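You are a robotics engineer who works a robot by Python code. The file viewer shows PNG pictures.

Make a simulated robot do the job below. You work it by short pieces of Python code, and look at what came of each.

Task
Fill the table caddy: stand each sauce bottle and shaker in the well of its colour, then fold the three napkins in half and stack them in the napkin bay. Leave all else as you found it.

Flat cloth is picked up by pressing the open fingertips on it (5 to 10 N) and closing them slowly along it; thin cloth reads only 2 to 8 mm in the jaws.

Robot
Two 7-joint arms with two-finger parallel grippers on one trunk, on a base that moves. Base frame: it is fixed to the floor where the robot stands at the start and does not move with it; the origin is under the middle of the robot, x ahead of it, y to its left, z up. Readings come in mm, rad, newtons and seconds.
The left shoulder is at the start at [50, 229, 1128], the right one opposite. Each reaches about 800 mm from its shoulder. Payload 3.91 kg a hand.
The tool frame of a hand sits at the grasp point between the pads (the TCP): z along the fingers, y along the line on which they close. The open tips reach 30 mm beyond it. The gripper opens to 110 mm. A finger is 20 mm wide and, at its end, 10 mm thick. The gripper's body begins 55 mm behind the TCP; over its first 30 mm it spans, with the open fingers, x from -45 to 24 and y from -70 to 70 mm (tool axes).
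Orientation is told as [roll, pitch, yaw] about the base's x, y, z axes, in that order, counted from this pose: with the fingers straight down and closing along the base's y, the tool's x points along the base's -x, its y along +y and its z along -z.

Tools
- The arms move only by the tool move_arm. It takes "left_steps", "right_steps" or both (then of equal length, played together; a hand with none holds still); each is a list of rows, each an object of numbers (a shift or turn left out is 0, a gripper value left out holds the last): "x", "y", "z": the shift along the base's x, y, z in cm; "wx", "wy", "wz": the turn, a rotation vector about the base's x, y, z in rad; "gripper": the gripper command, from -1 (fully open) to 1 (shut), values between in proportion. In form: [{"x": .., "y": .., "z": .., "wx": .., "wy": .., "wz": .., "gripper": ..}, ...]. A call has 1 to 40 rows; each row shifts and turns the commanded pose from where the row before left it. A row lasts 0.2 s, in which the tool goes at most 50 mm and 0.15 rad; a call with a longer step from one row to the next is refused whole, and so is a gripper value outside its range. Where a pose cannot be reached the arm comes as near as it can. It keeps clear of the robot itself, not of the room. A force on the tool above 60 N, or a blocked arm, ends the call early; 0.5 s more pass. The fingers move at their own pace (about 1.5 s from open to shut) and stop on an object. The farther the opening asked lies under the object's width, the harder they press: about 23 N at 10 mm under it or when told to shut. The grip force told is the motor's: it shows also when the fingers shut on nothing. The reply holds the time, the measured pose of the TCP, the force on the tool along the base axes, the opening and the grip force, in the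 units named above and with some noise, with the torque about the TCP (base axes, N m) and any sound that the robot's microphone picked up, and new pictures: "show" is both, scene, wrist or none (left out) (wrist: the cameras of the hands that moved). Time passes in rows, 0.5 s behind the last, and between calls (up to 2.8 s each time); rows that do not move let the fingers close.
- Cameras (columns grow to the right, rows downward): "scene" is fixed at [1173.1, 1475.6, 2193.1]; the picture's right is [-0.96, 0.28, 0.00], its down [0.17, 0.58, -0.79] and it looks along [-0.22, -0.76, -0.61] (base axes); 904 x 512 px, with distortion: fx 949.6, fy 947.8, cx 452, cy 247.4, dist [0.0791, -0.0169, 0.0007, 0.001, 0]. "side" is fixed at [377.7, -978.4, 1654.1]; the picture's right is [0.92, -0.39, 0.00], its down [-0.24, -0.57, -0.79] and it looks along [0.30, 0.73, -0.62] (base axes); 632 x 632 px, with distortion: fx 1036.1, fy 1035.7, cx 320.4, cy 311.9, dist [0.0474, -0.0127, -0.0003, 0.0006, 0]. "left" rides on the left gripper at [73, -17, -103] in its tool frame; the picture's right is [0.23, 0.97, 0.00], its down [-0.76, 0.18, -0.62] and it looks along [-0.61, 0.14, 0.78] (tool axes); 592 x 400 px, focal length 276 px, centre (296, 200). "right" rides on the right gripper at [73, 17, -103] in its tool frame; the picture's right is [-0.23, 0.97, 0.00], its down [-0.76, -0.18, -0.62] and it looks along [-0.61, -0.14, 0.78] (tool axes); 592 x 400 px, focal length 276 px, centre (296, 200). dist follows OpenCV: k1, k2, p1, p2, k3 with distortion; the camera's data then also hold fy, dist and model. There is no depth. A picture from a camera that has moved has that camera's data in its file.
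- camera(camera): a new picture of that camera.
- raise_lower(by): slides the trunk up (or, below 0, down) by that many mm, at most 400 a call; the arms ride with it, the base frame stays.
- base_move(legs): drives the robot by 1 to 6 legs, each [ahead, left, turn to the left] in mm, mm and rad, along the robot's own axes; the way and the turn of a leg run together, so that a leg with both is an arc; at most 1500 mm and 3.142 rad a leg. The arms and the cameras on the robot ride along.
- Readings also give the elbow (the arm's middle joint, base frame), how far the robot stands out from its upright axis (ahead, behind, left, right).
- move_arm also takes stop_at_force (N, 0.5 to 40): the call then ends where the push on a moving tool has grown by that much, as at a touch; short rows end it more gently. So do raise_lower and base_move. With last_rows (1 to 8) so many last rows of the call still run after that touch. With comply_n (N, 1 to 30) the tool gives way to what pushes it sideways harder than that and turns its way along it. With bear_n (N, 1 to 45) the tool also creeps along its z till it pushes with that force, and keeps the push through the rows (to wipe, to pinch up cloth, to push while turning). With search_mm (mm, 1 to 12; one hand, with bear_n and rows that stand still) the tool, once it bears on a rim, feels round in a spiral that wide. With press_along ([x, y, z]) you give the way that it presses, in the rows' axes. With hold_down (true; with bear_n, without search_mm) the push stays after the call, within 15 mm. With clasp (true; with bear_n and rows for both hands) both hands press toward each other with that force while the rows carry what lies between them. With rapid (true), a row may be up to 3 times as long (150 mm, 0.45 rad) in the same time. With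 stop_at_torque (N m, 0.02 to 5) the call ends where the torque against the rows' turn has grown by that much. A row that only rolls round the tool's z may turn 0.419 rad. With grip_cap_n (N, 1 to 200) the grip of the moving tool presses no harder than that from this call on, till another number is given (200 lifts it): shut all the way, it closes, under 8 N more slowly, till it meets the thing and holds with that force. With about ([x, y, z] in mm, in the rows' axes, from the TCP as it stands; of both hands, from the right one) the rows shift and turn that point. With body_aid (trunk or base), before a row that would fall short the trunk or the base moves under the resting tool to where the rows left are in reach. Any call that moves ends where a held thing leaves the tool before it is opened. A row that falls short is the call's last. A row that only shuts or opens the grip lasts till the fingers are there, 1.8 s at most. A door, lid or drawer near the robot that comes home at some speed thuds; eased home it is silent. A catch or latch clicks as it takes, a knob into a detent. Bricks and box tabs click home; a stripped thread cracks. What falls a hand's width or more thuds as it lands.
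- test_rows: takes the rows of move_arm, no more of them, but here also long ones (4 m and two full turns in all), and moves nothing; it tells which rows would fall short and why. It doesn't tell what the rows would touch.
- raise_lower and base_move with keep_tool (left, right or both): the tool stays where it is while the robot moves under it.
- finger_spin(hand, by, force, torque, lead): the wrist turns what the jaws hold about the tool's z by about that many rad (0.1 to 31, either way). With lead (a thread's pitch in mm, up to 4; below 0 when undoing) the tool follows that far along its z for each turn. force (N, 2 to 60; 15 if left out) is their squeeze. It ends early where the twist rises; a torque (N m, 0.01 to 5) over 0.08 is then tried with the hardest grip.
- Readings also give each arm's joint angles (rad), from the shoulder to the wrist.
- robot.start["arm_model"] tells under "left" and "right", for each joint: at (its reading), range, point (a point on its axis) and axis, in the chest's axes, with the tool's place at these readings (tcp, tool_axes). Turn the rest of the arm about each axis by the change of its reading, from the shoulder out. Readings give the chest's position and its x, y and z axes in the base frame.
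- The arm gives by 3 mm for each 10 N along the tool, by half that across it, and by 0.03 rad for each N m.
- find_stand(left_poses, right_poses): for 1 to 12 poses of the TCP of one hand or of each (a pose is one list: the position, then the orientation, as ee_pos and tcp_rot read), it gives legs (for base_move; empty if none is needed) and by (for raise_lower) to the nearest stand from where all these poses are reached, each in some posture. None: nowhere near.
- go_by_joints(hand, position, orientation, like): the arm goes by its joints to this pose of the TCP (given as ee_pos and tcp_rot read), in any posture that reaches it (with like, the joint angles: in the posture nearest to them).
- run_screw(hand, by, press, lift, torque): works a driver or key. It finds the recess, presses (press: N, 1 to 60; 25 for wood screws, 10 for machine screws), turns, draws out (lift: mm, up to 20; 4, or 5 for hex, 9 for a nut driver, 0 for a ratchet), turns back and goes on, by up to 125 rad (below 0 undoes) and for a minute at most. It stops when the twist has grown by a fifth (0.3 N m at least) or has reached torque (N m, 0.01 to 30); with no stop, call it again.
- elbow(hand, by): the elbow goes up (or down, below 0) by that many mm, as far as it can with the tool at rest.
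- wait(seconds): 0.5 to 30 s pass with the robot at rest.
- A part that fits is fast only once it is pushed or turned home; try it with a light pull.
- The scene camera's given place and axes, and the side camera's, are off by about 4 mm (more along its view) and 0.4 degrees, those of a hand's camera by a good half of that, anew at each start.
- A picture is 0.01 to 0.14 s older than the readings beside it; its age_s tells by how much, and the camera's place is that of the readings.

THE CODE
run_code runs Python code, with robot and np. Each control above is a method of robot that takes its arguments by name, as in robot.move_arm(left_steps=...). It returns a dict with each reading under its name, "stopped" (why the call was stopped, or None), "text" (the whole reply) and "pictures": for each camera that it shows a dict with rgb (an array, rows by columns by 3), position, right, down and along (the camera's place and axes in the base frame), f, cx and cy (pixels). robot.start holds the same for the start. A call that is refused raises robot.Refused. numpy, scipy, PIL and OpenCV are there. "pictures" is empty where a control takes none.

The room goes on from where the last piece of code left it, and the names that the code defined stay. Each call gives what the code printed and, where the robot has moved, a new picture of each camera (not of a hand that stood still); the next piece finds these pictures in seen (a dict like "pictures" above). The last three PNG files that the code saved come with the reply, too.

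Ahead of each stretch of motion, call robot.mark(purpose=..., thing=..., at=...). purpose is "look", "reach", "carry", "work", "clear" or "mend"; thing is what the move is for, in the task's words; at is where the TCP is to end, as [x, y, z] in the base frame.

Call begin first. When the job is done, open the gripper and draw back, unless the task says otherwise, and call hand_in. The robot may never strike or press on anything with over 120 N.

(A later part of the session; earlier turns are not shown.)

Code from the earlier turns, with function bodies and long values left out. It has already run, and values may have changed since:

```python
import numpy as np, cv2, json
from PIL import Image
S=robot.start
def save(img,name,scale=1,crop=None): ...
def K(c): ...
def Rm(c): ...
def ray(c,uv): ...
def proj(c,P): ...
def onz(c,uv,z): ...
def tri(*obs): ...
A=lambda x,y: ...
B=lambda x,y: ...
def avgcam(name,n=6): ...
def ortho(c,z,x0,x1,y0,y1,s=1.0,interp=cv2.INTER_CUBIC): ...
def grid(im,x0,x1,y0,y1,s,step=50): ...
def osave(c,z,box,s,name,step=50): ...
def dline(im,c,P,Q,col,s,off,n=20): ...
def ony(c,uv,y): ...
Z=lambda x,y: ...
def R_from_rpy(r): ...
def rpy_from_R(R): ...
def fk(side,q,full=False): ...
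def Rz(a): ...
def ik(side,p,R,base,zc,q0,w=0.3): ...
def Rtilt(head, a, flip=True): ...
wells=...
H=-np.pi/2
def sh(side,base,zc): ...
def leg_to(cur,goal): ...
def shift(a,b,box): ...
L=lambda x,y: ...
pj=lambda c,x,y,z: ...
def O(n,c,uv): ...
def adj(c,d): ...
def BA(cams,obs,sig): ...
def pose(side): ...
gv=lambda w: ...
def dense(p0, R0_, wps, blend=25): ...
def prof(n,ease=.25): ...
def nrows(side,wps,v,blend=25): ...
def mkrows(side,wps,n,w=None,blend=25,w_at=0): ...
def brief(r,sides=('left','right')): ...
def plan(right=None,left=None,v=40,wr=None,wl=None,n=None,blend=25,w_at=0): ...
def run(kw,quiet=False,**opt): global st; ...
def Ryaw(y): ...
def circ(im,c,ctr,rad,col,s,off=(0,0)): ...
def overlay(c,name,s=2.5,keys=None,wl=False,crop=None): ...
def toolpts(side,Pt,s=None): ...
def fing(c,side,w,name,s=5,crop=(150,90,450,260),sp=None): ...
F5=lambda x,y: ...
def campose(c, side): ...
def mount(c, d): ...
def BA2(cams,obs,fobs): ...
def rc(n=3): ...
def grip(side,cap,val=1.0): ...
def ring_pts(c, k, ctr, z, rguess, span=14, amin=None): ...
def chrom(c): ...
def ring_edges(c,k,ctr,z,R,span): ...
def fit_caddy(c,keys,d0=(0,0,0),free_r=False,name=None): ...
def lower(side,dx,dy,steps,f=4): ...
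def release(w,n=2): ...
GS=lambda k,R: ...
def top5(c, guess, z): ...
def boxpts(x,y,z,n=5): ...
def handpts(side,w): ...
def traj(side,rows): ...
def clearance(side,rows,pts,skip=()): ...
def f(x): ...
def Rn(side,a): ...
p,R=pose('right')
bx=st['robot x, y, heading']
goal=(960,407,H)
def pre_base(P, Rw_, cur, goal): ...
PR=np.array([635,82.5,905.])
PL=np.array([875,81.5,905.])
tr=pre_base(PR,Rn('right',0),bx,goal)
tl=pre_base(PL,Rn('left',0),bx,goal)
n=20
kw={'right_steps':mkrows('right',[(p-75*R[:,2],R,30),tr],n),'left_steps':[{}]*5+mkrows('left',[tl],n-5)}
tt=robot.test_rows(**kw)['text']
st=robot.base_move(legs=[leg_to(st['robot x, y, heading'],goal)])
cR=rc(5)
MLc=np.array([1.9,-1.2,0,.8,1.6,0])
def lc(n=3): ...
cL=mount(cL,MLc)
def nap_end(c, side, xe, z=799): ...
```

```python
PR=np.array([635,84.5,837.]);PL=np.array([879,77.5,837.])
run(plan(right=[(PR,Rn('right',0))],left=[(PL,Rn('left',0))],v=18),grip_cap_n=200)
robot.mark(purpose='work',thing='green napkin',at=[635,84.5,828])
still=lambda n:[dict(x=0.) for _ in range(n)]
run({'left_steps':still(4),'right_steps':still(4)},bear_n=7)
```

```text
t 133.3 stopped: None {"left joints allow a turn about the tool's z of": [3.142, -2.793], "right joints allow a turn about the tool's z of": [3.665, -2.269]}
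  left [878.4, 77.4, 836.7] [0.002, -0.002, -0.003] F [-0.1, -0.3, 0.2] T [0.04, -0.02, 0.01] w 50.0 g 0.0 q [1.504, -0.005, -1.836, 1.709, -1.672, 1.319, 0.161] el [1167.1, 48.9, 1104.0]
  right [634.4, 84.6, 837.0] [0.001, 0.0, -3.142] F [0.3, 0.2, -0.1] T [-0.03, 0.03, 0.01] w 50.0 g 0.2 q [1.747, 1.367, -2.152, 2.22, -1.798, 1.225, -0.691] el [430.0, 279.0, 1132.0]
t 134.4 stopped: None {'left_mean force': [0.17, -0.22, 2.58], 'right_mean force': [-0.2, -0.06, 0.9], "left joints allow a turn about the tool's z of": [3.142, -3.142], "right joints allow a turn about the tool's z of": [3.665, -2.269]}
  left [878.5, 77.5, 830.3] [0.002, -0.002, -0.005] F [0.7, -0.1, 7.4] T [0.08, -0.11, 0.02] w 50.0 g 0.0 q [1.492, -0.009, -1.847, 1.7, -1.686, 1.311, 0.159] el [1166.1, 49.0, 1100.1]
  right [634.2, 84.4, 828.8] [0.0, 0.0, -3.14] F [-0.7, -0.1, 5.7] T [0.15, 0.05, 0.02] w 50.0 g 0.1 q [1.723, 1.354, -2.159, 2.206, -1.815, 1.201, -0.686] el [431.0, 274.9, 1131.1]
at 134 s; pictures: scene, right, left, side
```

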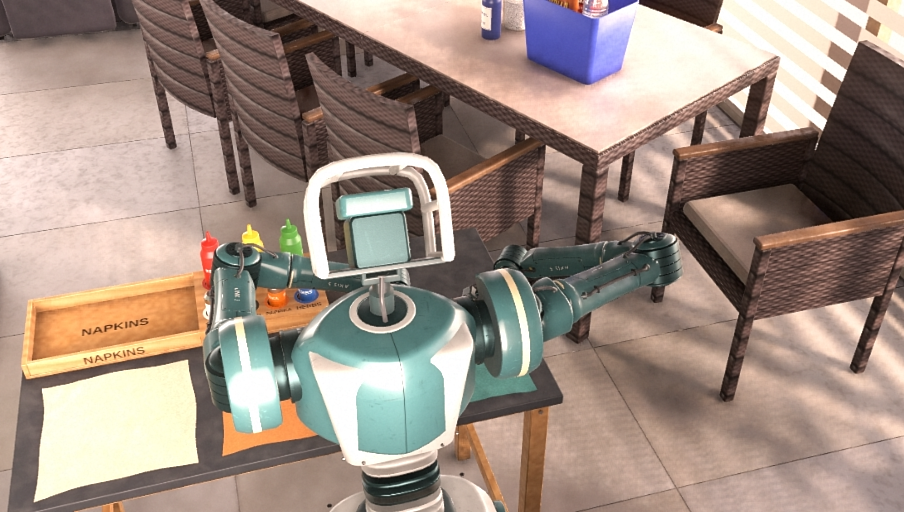

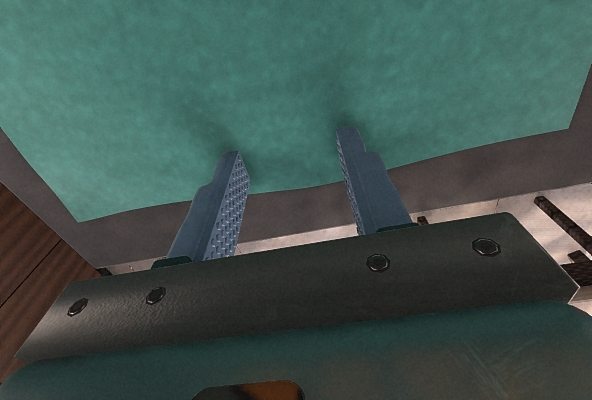

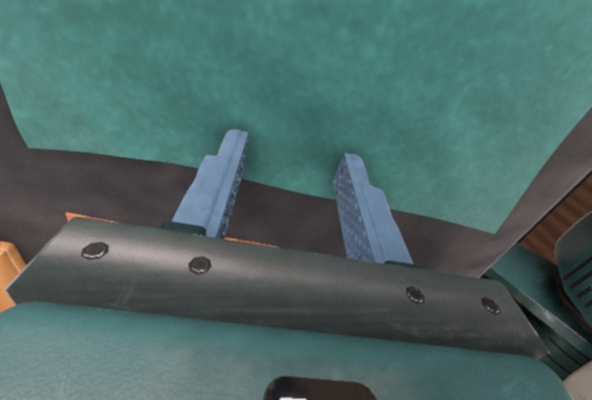

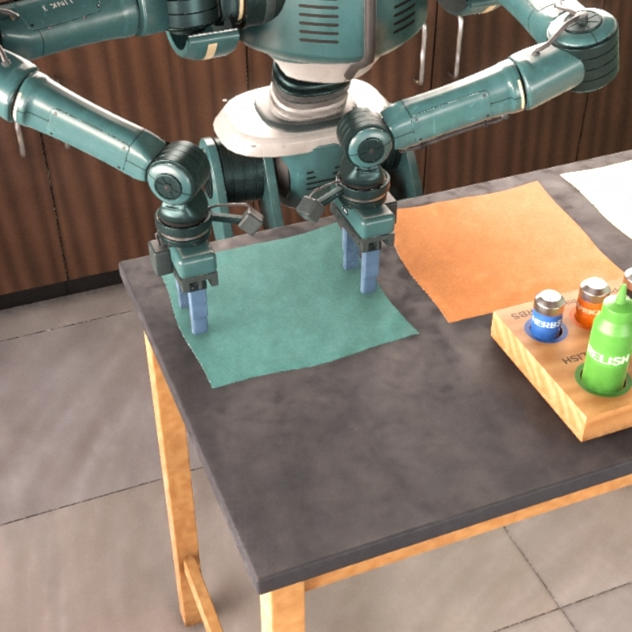

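```python
run({'left_steps':still(4),'right_steps':[dict(wx=.012,y=-.036)]+still(3)},bear_n=7)
```

```text
t 135.5 stopped: None {'left_mean force': [0.64, -0.58, 6.75], 'right_mean force': [-0.98, 1.31, 7.07], "left joints allow a turn about the tool's z of": [3.142, -3.142], "right joints allow a turn about the tool's z of": [3.665, -2.269]}
  left [878.5, 77.5, 830.3] [0.0, -0.002, -0.005] F [1.1, -0.7, 8.2] T [0.11, -0.1, 0.0] w 50.0 g 0.1 q [1.492, -0.009, -1.847, 1.7, -1.686, 1.311, 0.159] el [1166.1, 49.0, 1100.1]
  right [634.3, 84.1, 828.7] [-0.008, -0.004, -3.142] F [-1.0, 1.8, 7.2] T [-0.16, 0.13, -0.03] w 50.0 g 0.2 q [1.723, 1.347, -2.155, 2.199, -1.805, 1.208, -0.688] el [432.1, 273.0, 1130.9]
at 136 s; pictures: scene, side
```

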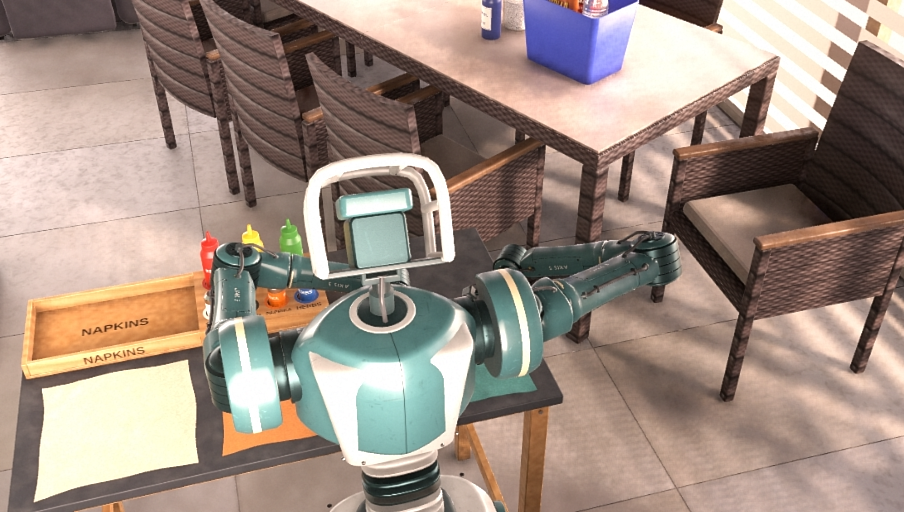

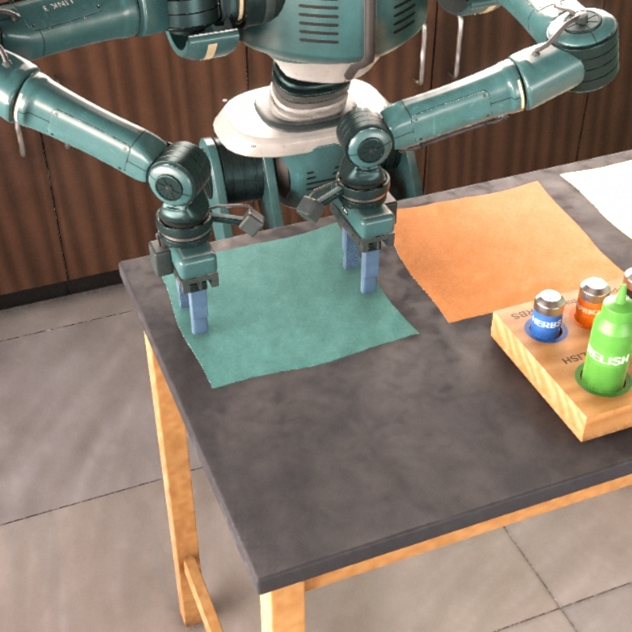

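```python
def closing(w0,n=10): return [dict(gripper=gv(w)) for w in np.linspace(w0,0,n+1)[1:]]+[dict(gripper=1.)]
run({'left_steps':still(2)+closing(50),'right_steps':[dict(wx=-.006,y=.018)]+still(1)+closing(50)},bear_n=7)
sdn=avgcam('side',2);save(sdn['rgb'],'a.png',4,(130,190,450,410))
```

```text
t 139.9 stopped: stopped in row 11 (right hand): the held thing left the tool; the commanded pose is now the measured one {'left_mean force': [0.22, 0.35, 6.91], 'right_mean force': [-0.25, 0.39, 6.94], "left joints allow a turn about the tool's z of": [3.142, -3.142], "right joints allow a turn about the tool's z of": [3.665, -2.269], 'stopped in row 11 (right hand)': 'the held thing left the tool; the commanded pose is now the measured one'}
  left [877.6, 77.6, 830.6] [0.0, 0.0, 0.002] F [-0.4, -0.4, 0.4] T [0.06, -0.05, 0.01] w 5.0 g 0.1 q [1.494, -0.009, -1.845, 1.702, -1.686, 1.311, 0.168] el [1166.1, 49.0, 1100.1]
  right [634.7, 84.8, 828.8] [-0.007, -0.007, -3.137] F [-0.2, 1.6, 2.6] T [0.0, -0.01, -0.01] w 4.3 g 1.2 q [1.717, 1.347, -2.15, 2.206, -1.812, 1.213, -0.684] el [432.1, 273.0, 1130.9]
at 140 s; pictures: scene, right, left, side, a.png
```

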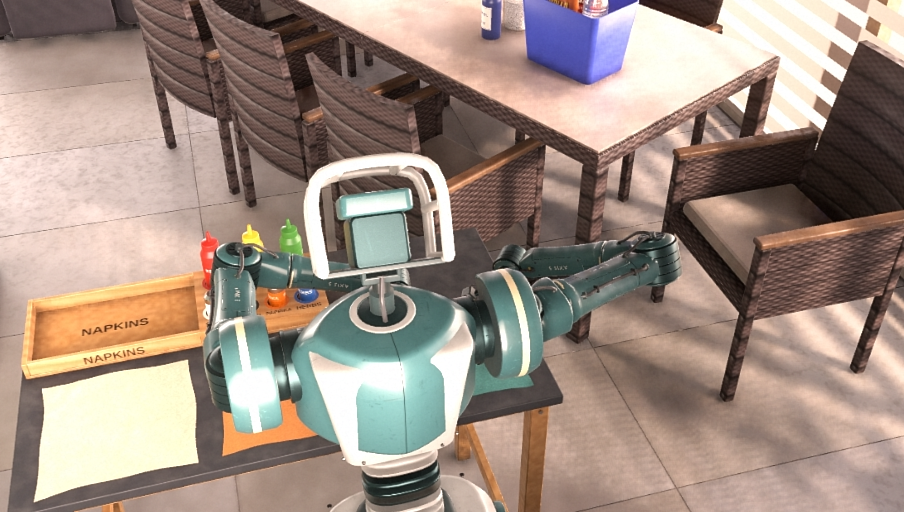

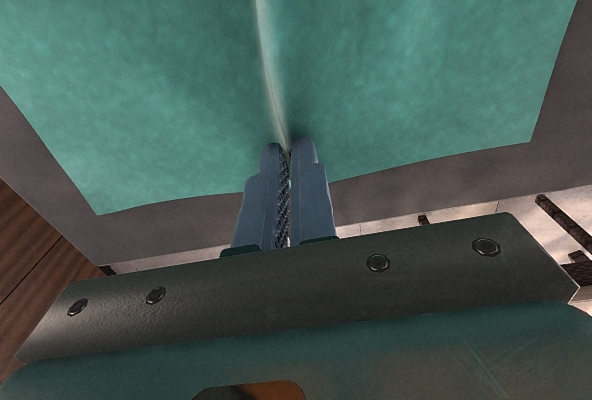

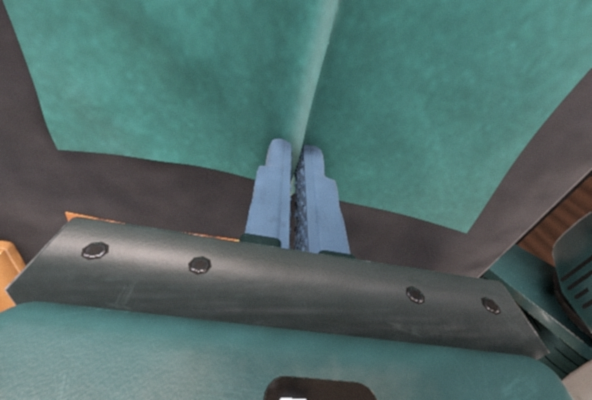

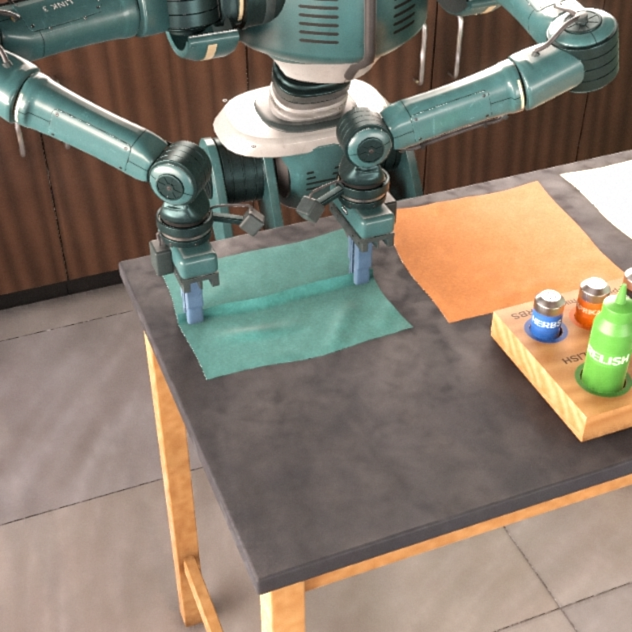

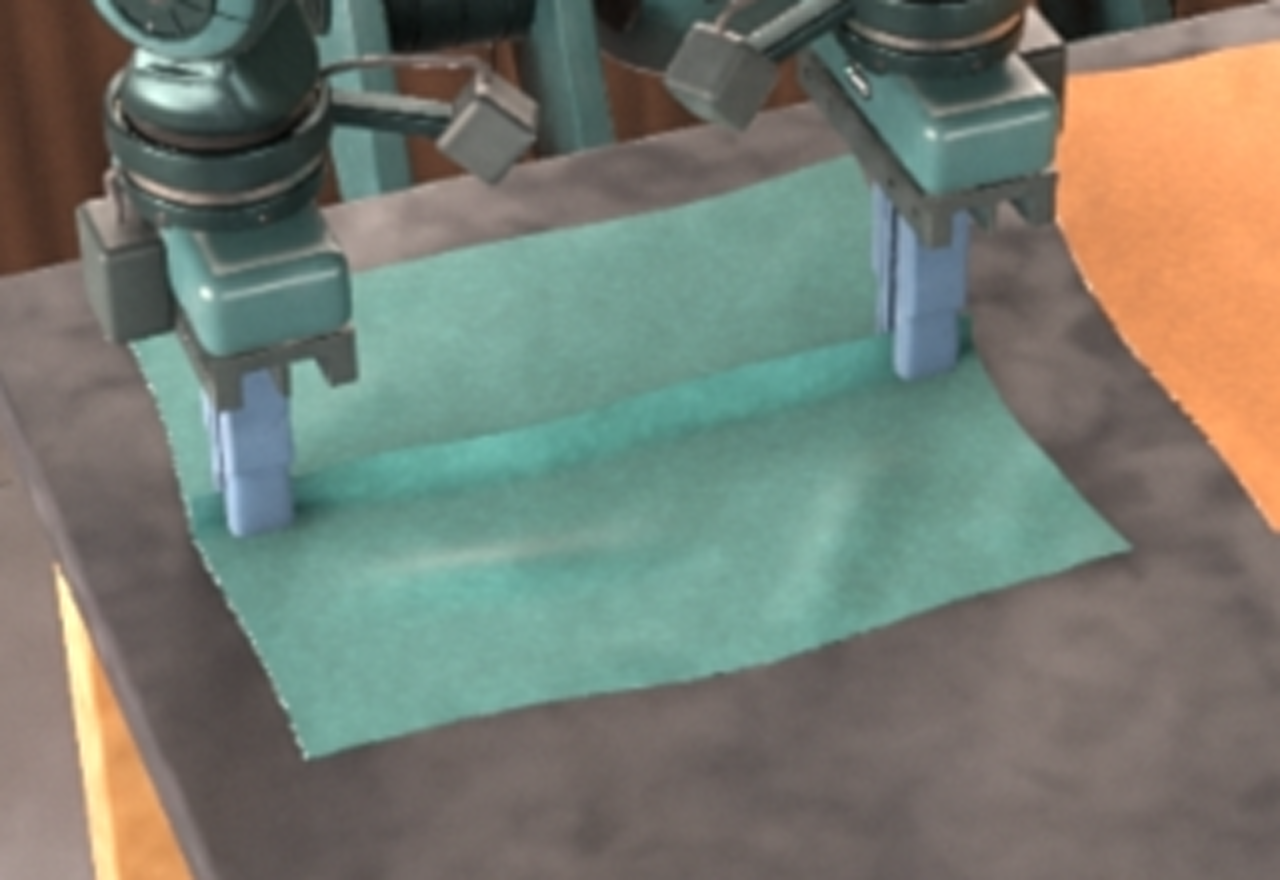

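```python
run({'left_steps':[dict(gripper=1.)],'right_steps':[dict(gripper=1.)]})
cR=rc();cL=lc()
a=grid(ortho(cR,799,590,750,-80,250,3),590,750,-80,250,3,20);b=grid(ortho(cL,799,770,930,-80,250,3),770,930,-80,250,3,20)
Image.fromarray(np.hstack([a,b])).save('a.png')
```

```text
t 140.6 stopped: None {'left_mean force': [-0.36, -0.62, 1.24], 'right_mean force': [-0.34, 1.59, 2.84], "left joints allow a turn about the tool's z of": [3.142, -3.142], "right joints allow a turn about the tool's z of": [3.665, -2.269]}
  left [877.6, 77.4, 830.4] [-0.002, 0.0, 0.002] F [-0.5, -0.8, 1.8] T [0.01, -0.05, 0.01] w 2.2 g 23.0 q [1.492, -0.009, -1.847, 1.702, -1.688, 1.311, 0.168] el [1166.1, 49.0, 1100.1]
  right [634.9, 85.5, 828.9] [-0.008, -0.007, -3.137] F [-0.4, 1.5, 3.1] T [-0.01, 0.01, -0.01] w 2.2 g 23.6 q [1.716, 1.347, -2.15, 2.206, -1.813, 1.215, -0.682] el [432.1, 273.0, 1130.9]
at 141 s; pictures: scene, left, side, a.png
```

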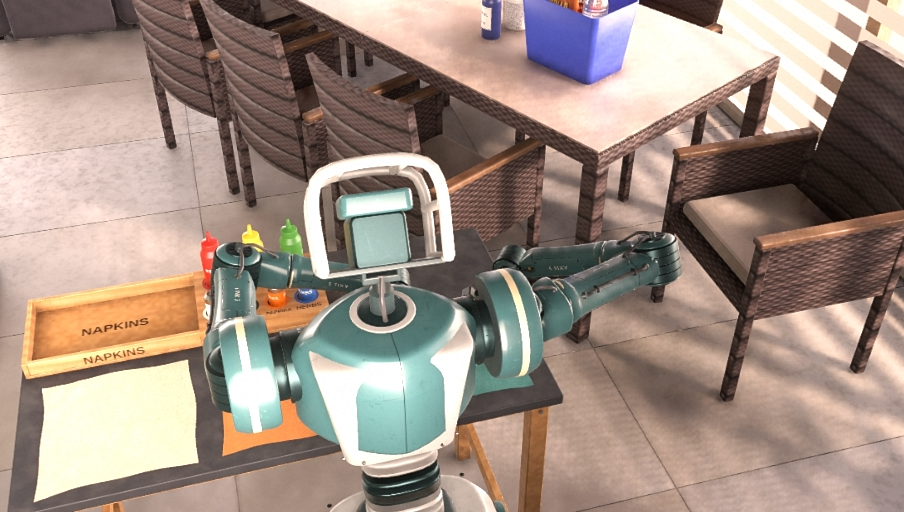

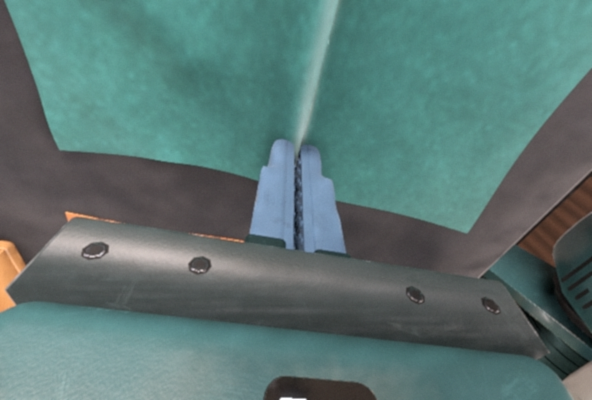

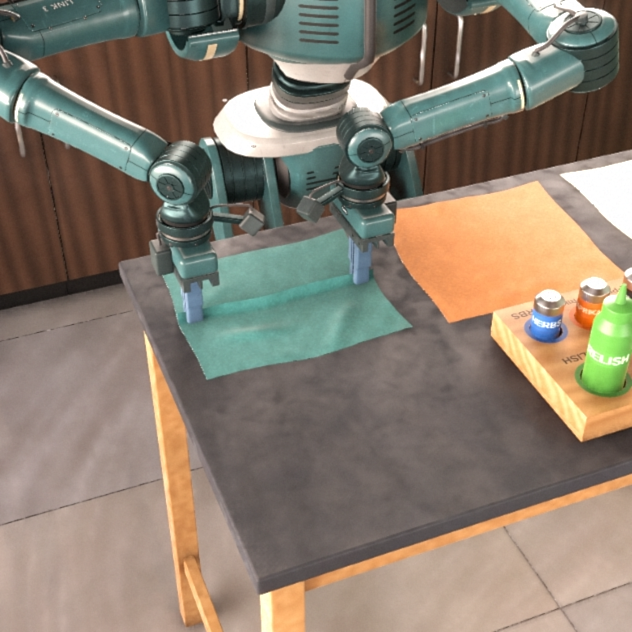

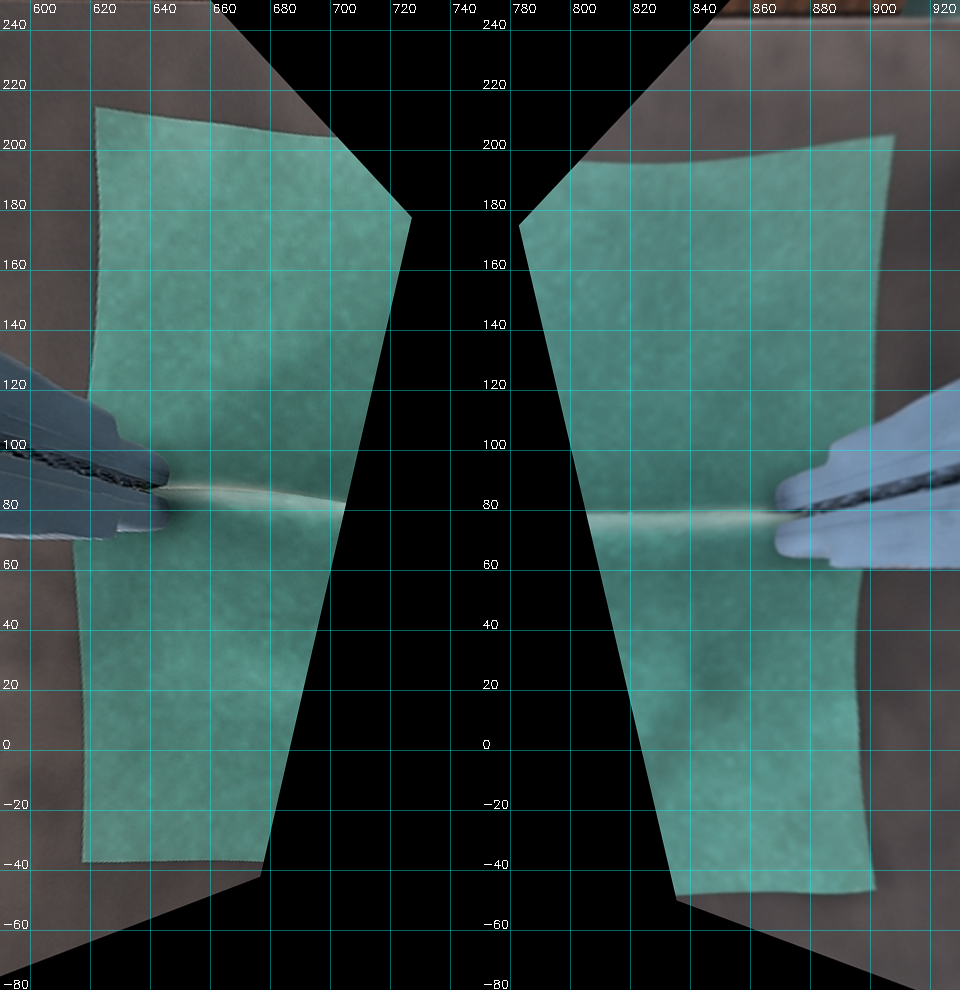

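```python
pr,Rr=pose('right');pl,Rl=pose('left')
robot.mark(purpose='work',thing='green napkin',at=[float(pr[0]),float(pr[1]),float(pr[2]+175)])
kw=plan(right=[(pr+[0,0,175],Rn('right',0))],left=[(pl+[0,0,175],Rn('left',0))],n=14)
print(robot.test_rows(**kw)['text'])
run(kw)
sdn=avgcam('side',2);save(sdn['rgb'],'a.png',4,(110,110,450,390))
```

```text
every row is in reach
t 143.7 stopped: None {"left joints allow a turn about the tool's z of": [3.142, -3.491], "right joints allow a turn about the tool's z of": [3.665, -2.269]}
  left [877.8, 77.6, 1005.8] [0.0, 0.002, 0.002] F [-0.5, -0.4, -0.1] T [0.06, -0.04, 0.0] w 2.2 g 23.0 q [1.766, 0.031, -1.538, 1.744, -1.374, 1.574, 0.148] el [1178.0, 52.9, 1190.0]
  right [635.1, 84.3, 1003.3] [-0.003, 0.002, -3.142] F [0.2, 0.0, -0.3] T [-0.01, -0.02, 0.01] w 2.2 g 22.4 q [2.011, 1.421, -1.796, 2.257, -1.384, 1.693, -0.733] el [427.1, 296.9, 1152.9]
at 144 s; pictures: scene, right, left, side, a.png
```

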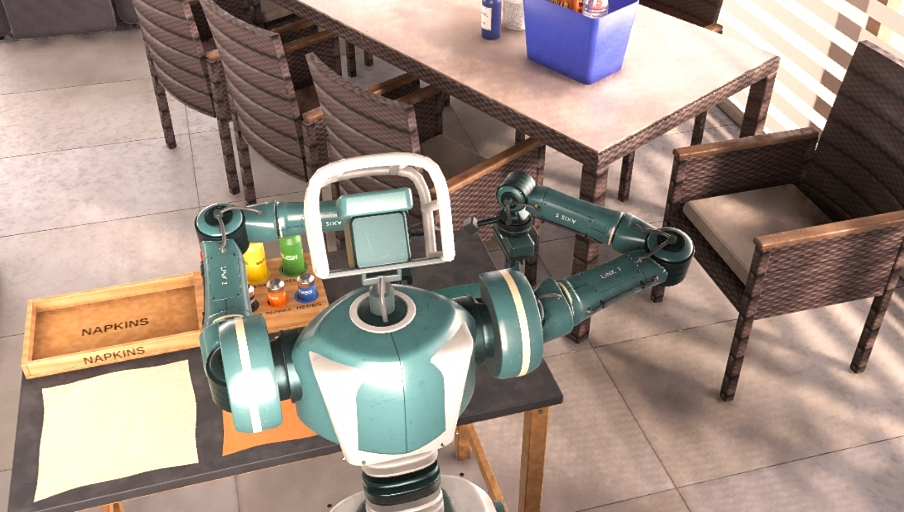

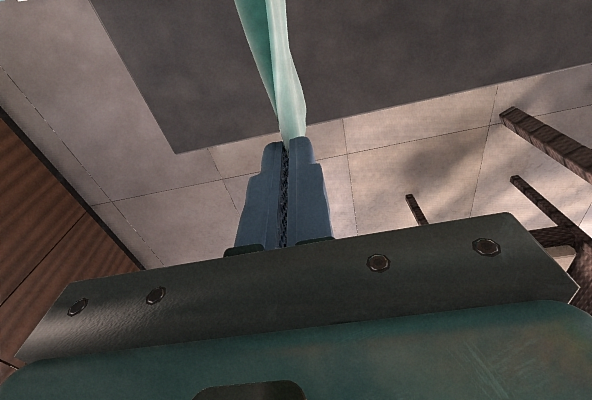

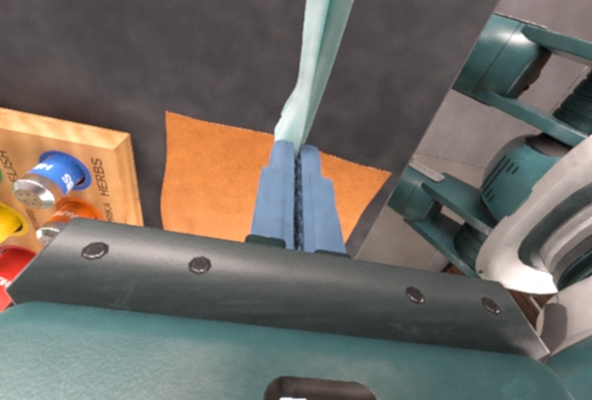

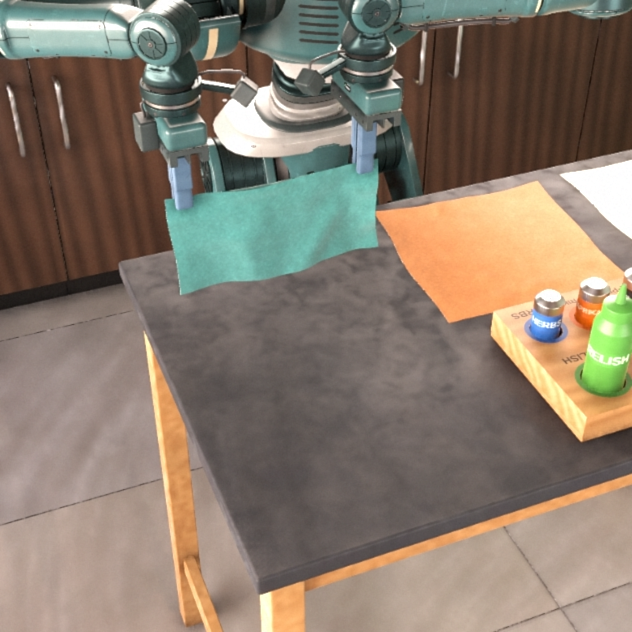

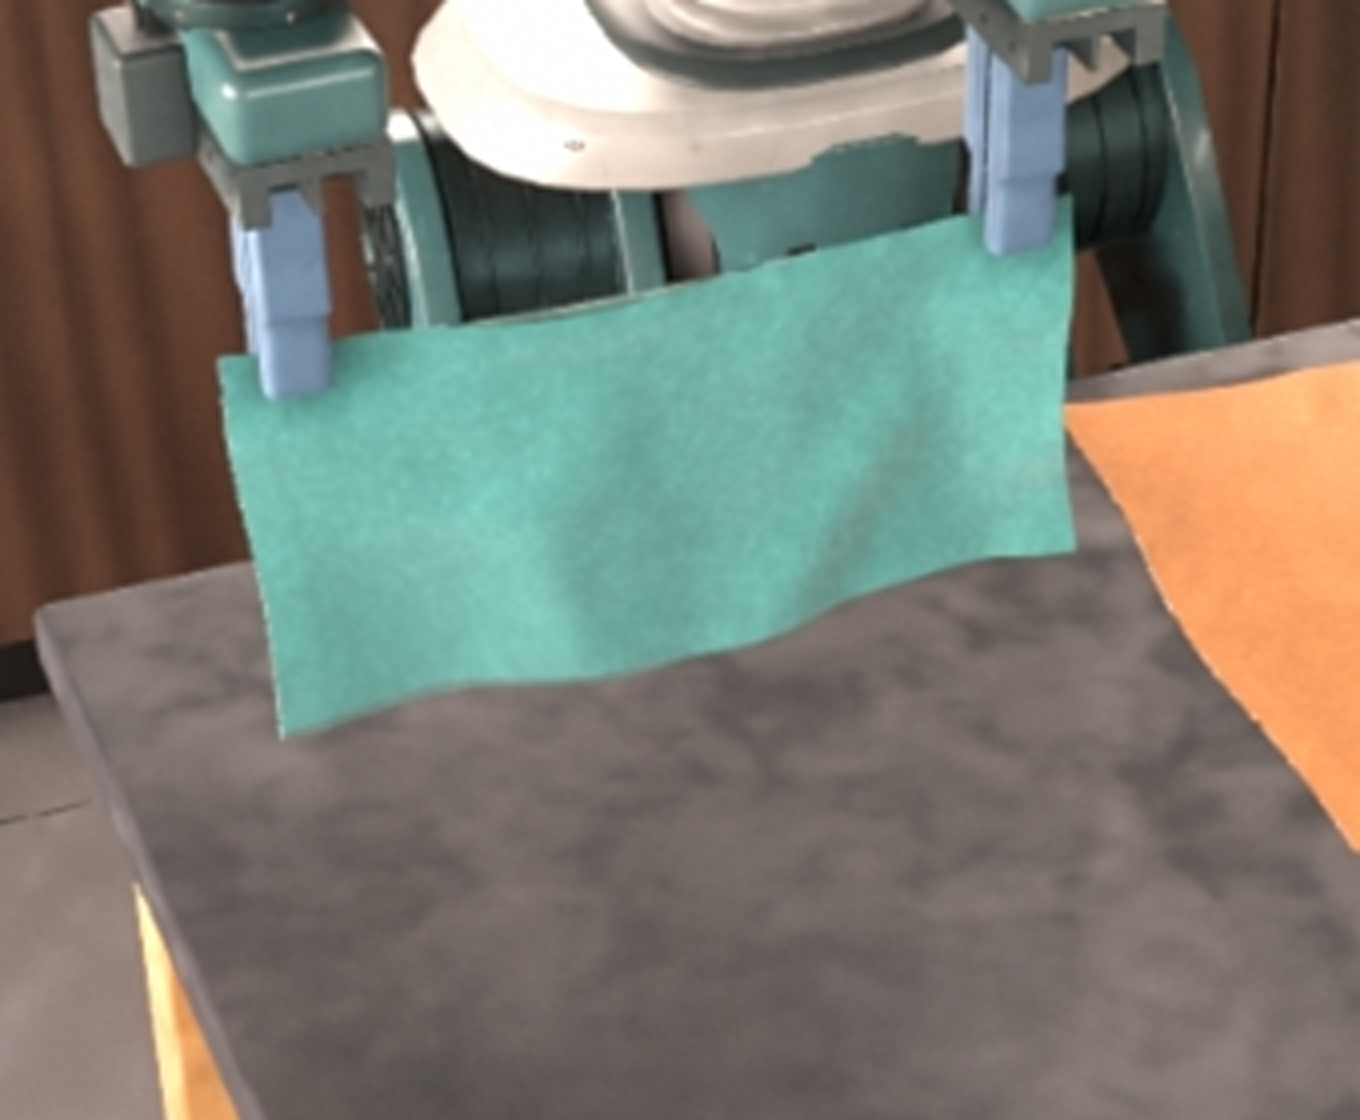

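```python
robot.mark(purpose='carry',thing='green napkin',at=[1302,-137,848])
st=robot.base_move(legs=[leg_to(st['robot x, y, heading'],(1285,407,H))]);brief(st);print(st['robot x, y, heading'])
def tcp_of(tip,R): return np.array(tip,float)-30*R[:,2]
def both(wl,xr,xl,offr=(0,0,0),offl=(0,0,0)):
    # wl: list of (dx, tip y, tip z, tilt in degrees, blend)
    out={}
    for side,x,off in(('right',xr,offr),('left',xl,offl)):
        out[side]=[(tcp_of(np.array([x+dx,y,z])+off,Rn(side,np.radians(a))),Rn(side,np.radians(a)),b) for dx,y,z,a,b in wl]
    return out
pr,_=pose('right');pl,_=pose('left');print(pl-pr)
W=both([(-40,20,980,5,90),(0,-150,982,25,50),(0,-275,955,38,0)],1301,1543,(0,0,2),(0,-4,2))
kw=plan(**W,v=30);print(len(kw['right_steps']),clearance('right',kw['right_steps'],np.vstack([handpts('right',2)])))
for p,R in traj('right',kw['right_steps'])[::3]:print((p+30*R[:,2]).round(),end=' ')
print(robot.test_rows(**kw)['text'])
```

```text
t 147.7 stopped: None {}
  left [1193.3, 78.7, 1005.1] [0.0, 0.002, -0.002] F [-0.6, -0.3, 0.3] T [0.04, -0.01, 0.01] w 2.2 g 22.9 q [1.765, 0.031, -1.538, 1.744, -1.374, 1.574, 0.148] el [1492.9, 53.0, 1190.1]
  right [950.3, 86.1, 1003.1] [-0.004, 0.002, 3.14] F [0.3, 0.2, -0.3] T [-0.06, -0.03, 0.0] w 2.2 g 23.3 q [2.011, 1.422, -1.796, 2.257, -1.384, 1.693, -0.735] el [743.0, 299.9, 1153.2]
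[1276.3, 406.7, -1.577]
[243.   -7.4   2. ]
25 {'ketchup': (60, 25), 'relish': (206, 25), 'mustard': (126, 25), 'pepper': (124, 25), 'salt': (92, 25), 'herbs': (208, 6), 'paprika': (176, 25)}
[950.  86. 973.] [984.  79. 974.] [1059.   63.  976.] [1145.   45.  979.] [1226.   20.  981.] [1274.  -42.  982.] [1296. -132.  982.] [1301. -219.  969.] [1301. -268.  958.] every row is in reach
at 148 s; pictures: scene, right, left, side
```

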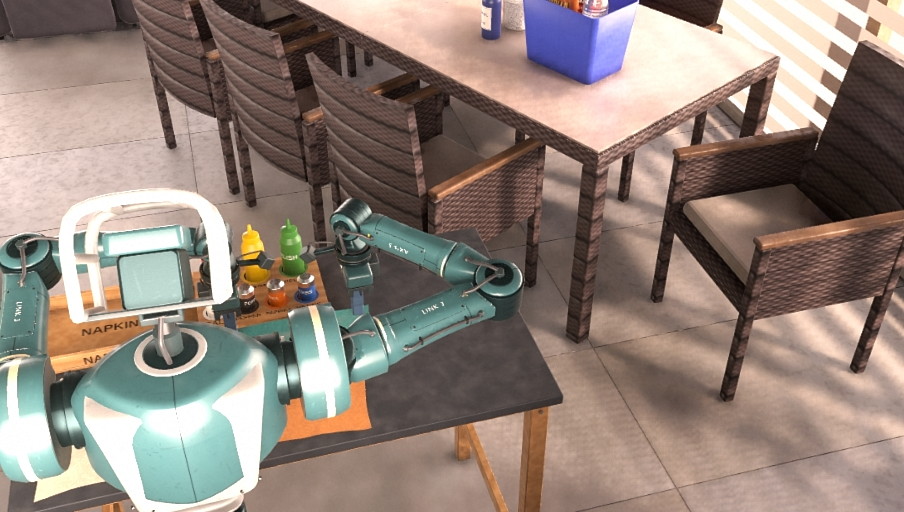

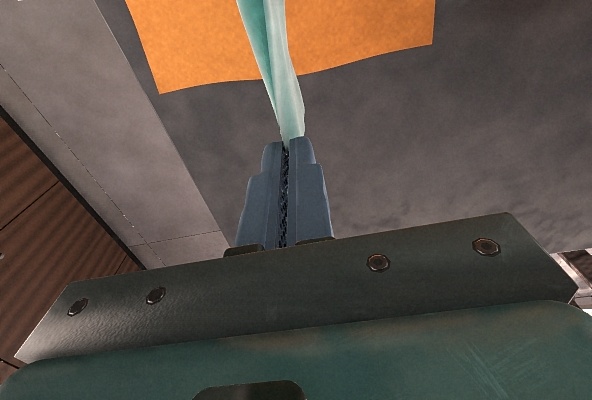

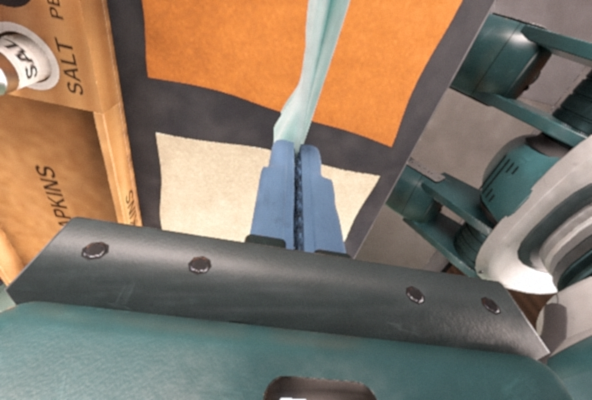

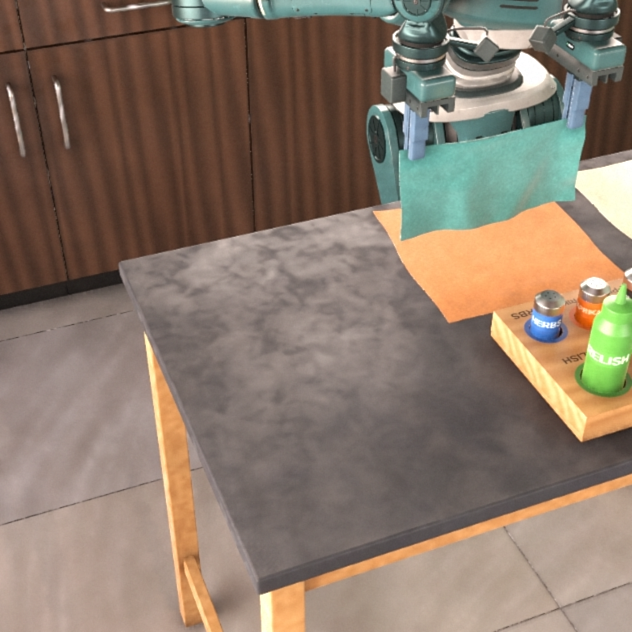

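```python
sep=[np.linalg.norm(a[0]-b[0]) for a,b in zip(traj('right',kw['right_steps']),traj('left',kw['left_steps']))];print(min(sep),max(sep))
run(kw)
cR=rc();cL=lc()
a=grid(ortho(cR,838,1190,1400,-340,-70,3.5),1190,1400,-340,-70,3.5,20);b=grid(ortho(cL,838,1440,1650,-340,-70,3.5),1440,1650,-340,-70,3.5,20)
Image.fromarray(np.hstack([a,b])).save('a.png')
save(np.hstack([cR['rgb'][:260],cL['rgb'][:260]]),'b.png',1.5)
d=fit_caddy(cR,wells,(-4,-3,5))
```

```text
242.03305559365234 243.12087528634805
t 153.2 stopped: None {"left joints allow a turn about the tool's z of": [2.094, -4.014], "right joints allow a turn about the tool's z of": [3.491, -2.443]}
  left [1543.6, -260.6, 981.2] [-0.661, 0.0, -0.003] F [-0.6, 0.0, 0.2] T [0.01, -0.06, 0.03] w 2.2 g 22.9 q [1.574, 0.74, -1.567, 1.34, -1.984, 1.044, -0.855] el [1698.0, 114.0, 1128.9]
  right [1301.9, -256.0, 980.9] [0.665, -0.003, -3.142] F [-1.4, 0.0, -0.1] T [0.0, -0.2, 0.11] w 2.2 g 23.1 q [1.731, -0.031, -1.881, 0.958, -1.859, 1.063, -0.431] el [1074.9, 53.0, 1171.9]
caddy offset [-4.84 -3.55  6.91] dr 0.0 {'ketchup': 34, 'salt': 29} rms 0.12
at 154 s; pictures: scene, right, left, side, a.png, b.png
```

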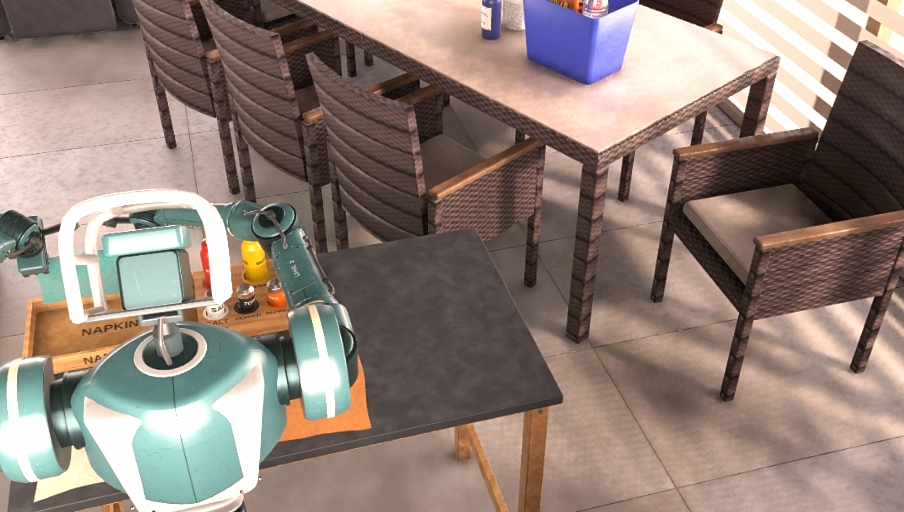

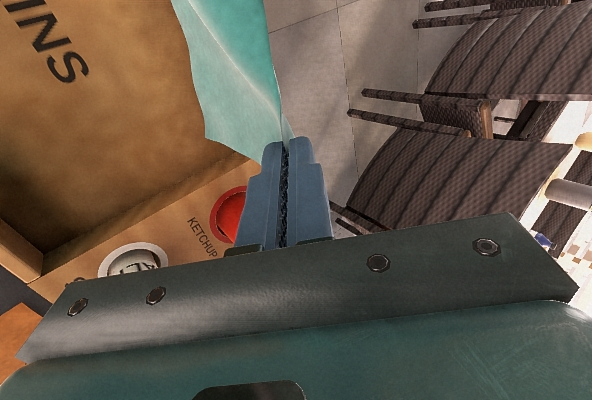

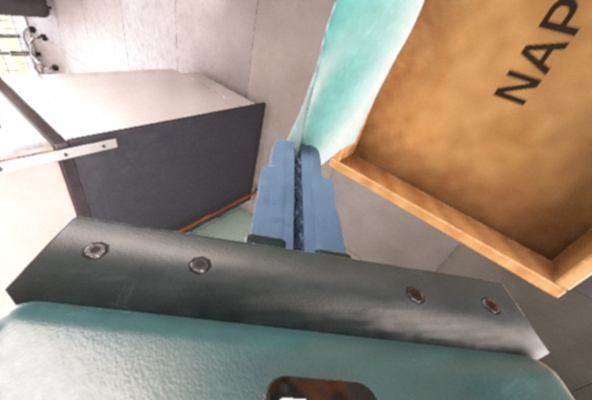

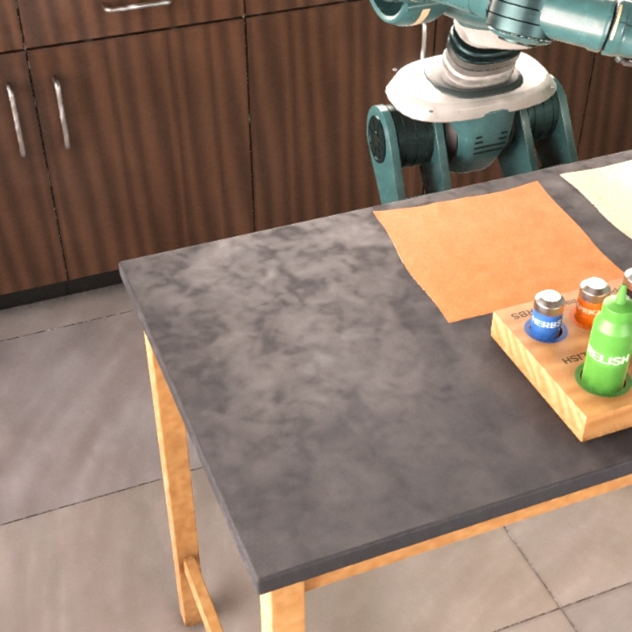

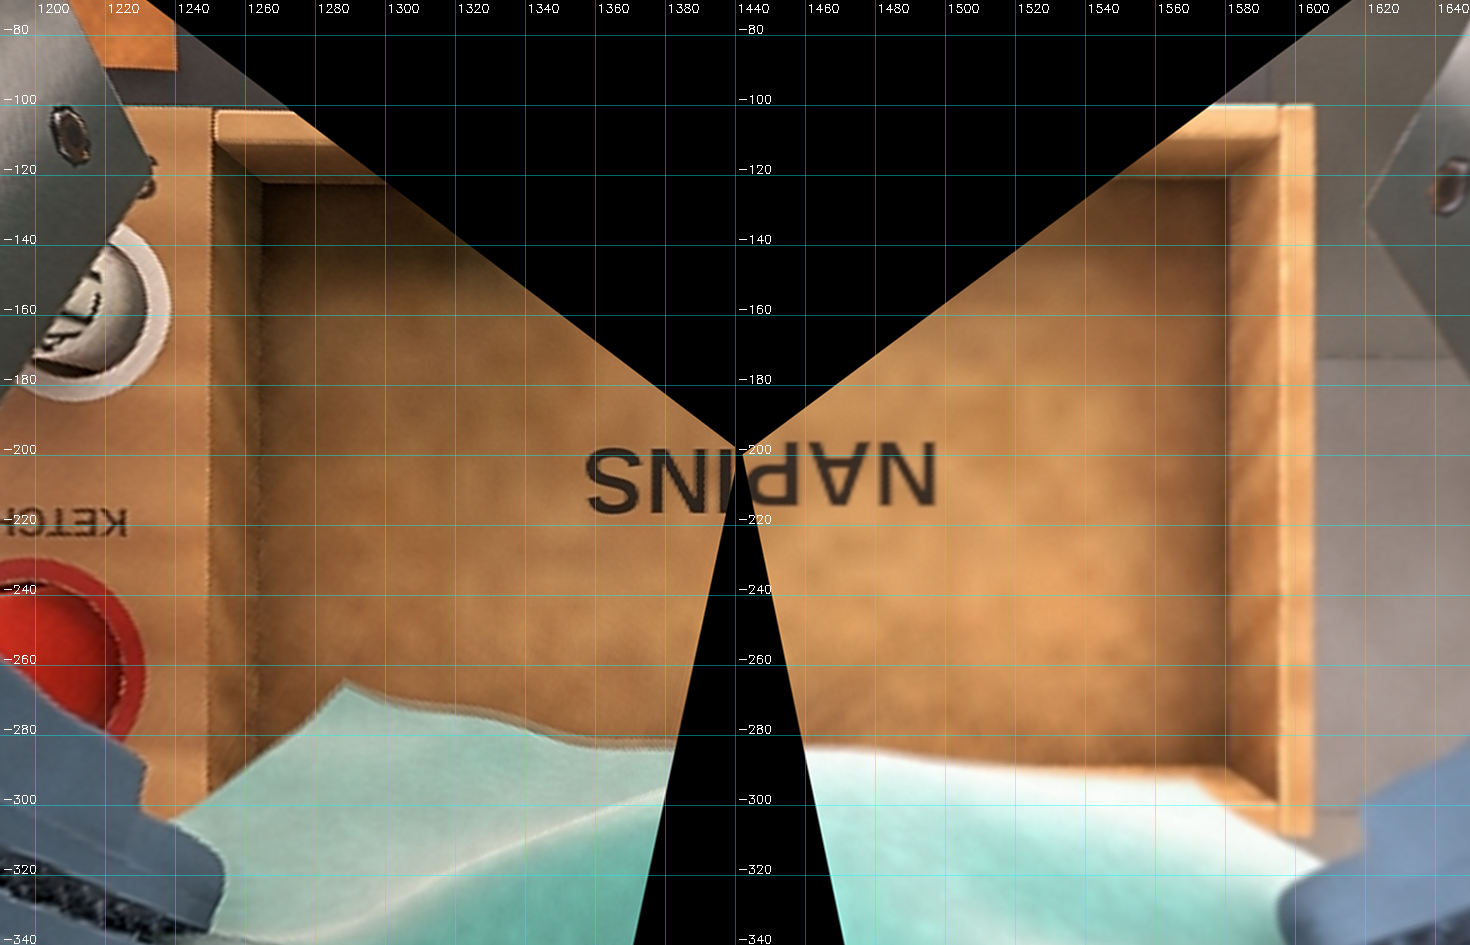

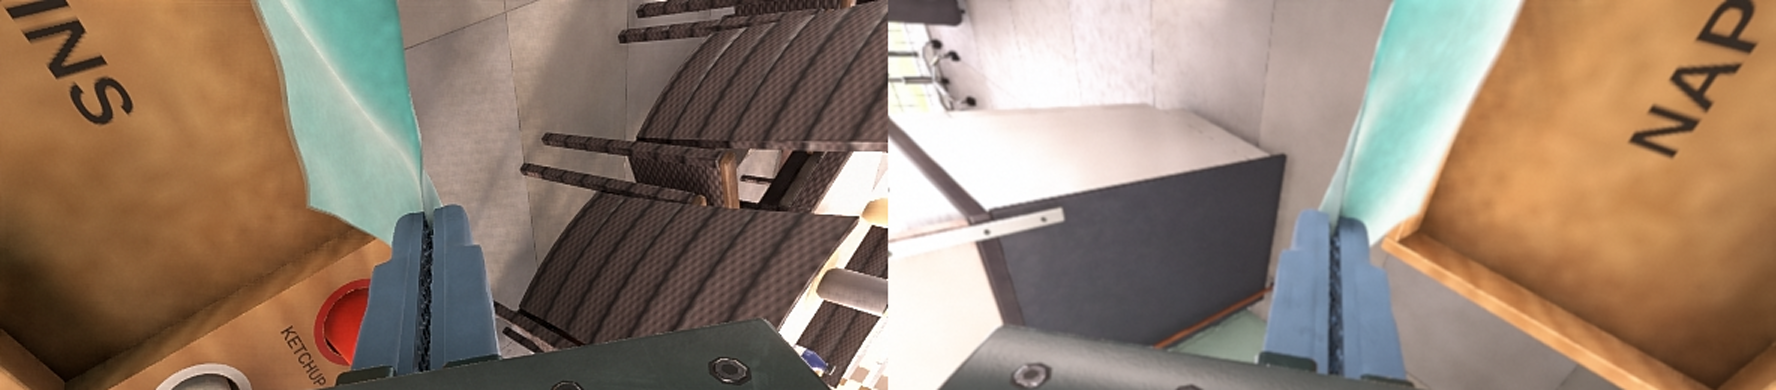

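```python
def laypath(fl_r,fl_l,xr,xl,yr0,yl0,yr1,yl1,Lh=126,hf=16,tilt=36):
    out={}
    for side,x,fl,y0,y1 in(('right',xr,fl_r,yr0,yr1),('left',xl,fl_l,yl0,yl1)):
        R=Rn(side,np.radians(tilt));D=y1-y0
        pts=[(y0,fl+Lh+6,5),(y0+.16*D,fl+Lh-8,15),(y0+.5*D,fl+.66*Lh,25),(y0+.83*D,fl+hf+24,15),(y1,fl+hf,0)]
        out[side]=[(tcp_of([x,y,z],R),R,b) for y,z,b in pts]
    return out
W=laypath(812,808.5,1302,1543.5,-291,-284,-158,-156)
kw=plan(**W,n=22);print(robot.test_rows(**kw)['text'],clearance('right',kw['right_steps'],handpts('right',2)))
sep=[np.linalg.norm(a[0]-b[0]) for a,b in zip(traj('right',kw['right_steps']),traj('left',kw['left_steps']))];print(min(sep),max(sep))
run(kw)
cR=rc();cL=lc()
def bayview(name,z=812,zl=809):
    a=grid(ortho(cR,z,1230,1420,-320,-80,4),1230,1420,-320,-80,4,20);b=grid(ortho(cL,zl,1420,1610,-320,-80,4),1420,1610,-320,-80,4,20)
    Image.fromarray(np.hstack([a,b])).save(name)
bayview('a.png');save(avgcam('scene',3)['rgb'],'b.png',5,(0,250,260,400))
```

```text
every row is in reach {'ketchup': (44, 12), 'relish': (202, 4), 'mustard': (119, 11), 'pepper': (93, 22), 'salt': (36, 21), 'herbs': (220, 19), 'paprika': (156, 22)}
241.53364154916392 241.7439554570081
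t 160.0 stopped: None {"left joints allow a turn about the tool's z of": [2.967, -4.363], "right joints allow a turn about the tool's z of": [3.491, -3.316]}
  left [1543.6, -138.7, 847.8] [-0.632, 0.002, 0.003] F [-0.5, -0.1, 0.9] T [0.08, -0.06, 0.02] w 2.2 g 23.1 q [1.349, 0.986, -1.696, 1.82, -2.361, 0.955, -0.429] el [1752.0, 173.9, 1083.9]
  right [1301.7, -140.6, 852.5] [0.627, 0.001, -3.14] F [-1.6, -0.2, 0.0] T [0.04, -0.21, 0.13] w 2.2 g 22.5 q [1.637, 0.068, -2.053, 1.468, -2.154, 1.07, 0.119] el [1043.1, 49.0, 1139.1]
at 160 s; pictures: scene, right, left, side, a.png, b.png
```

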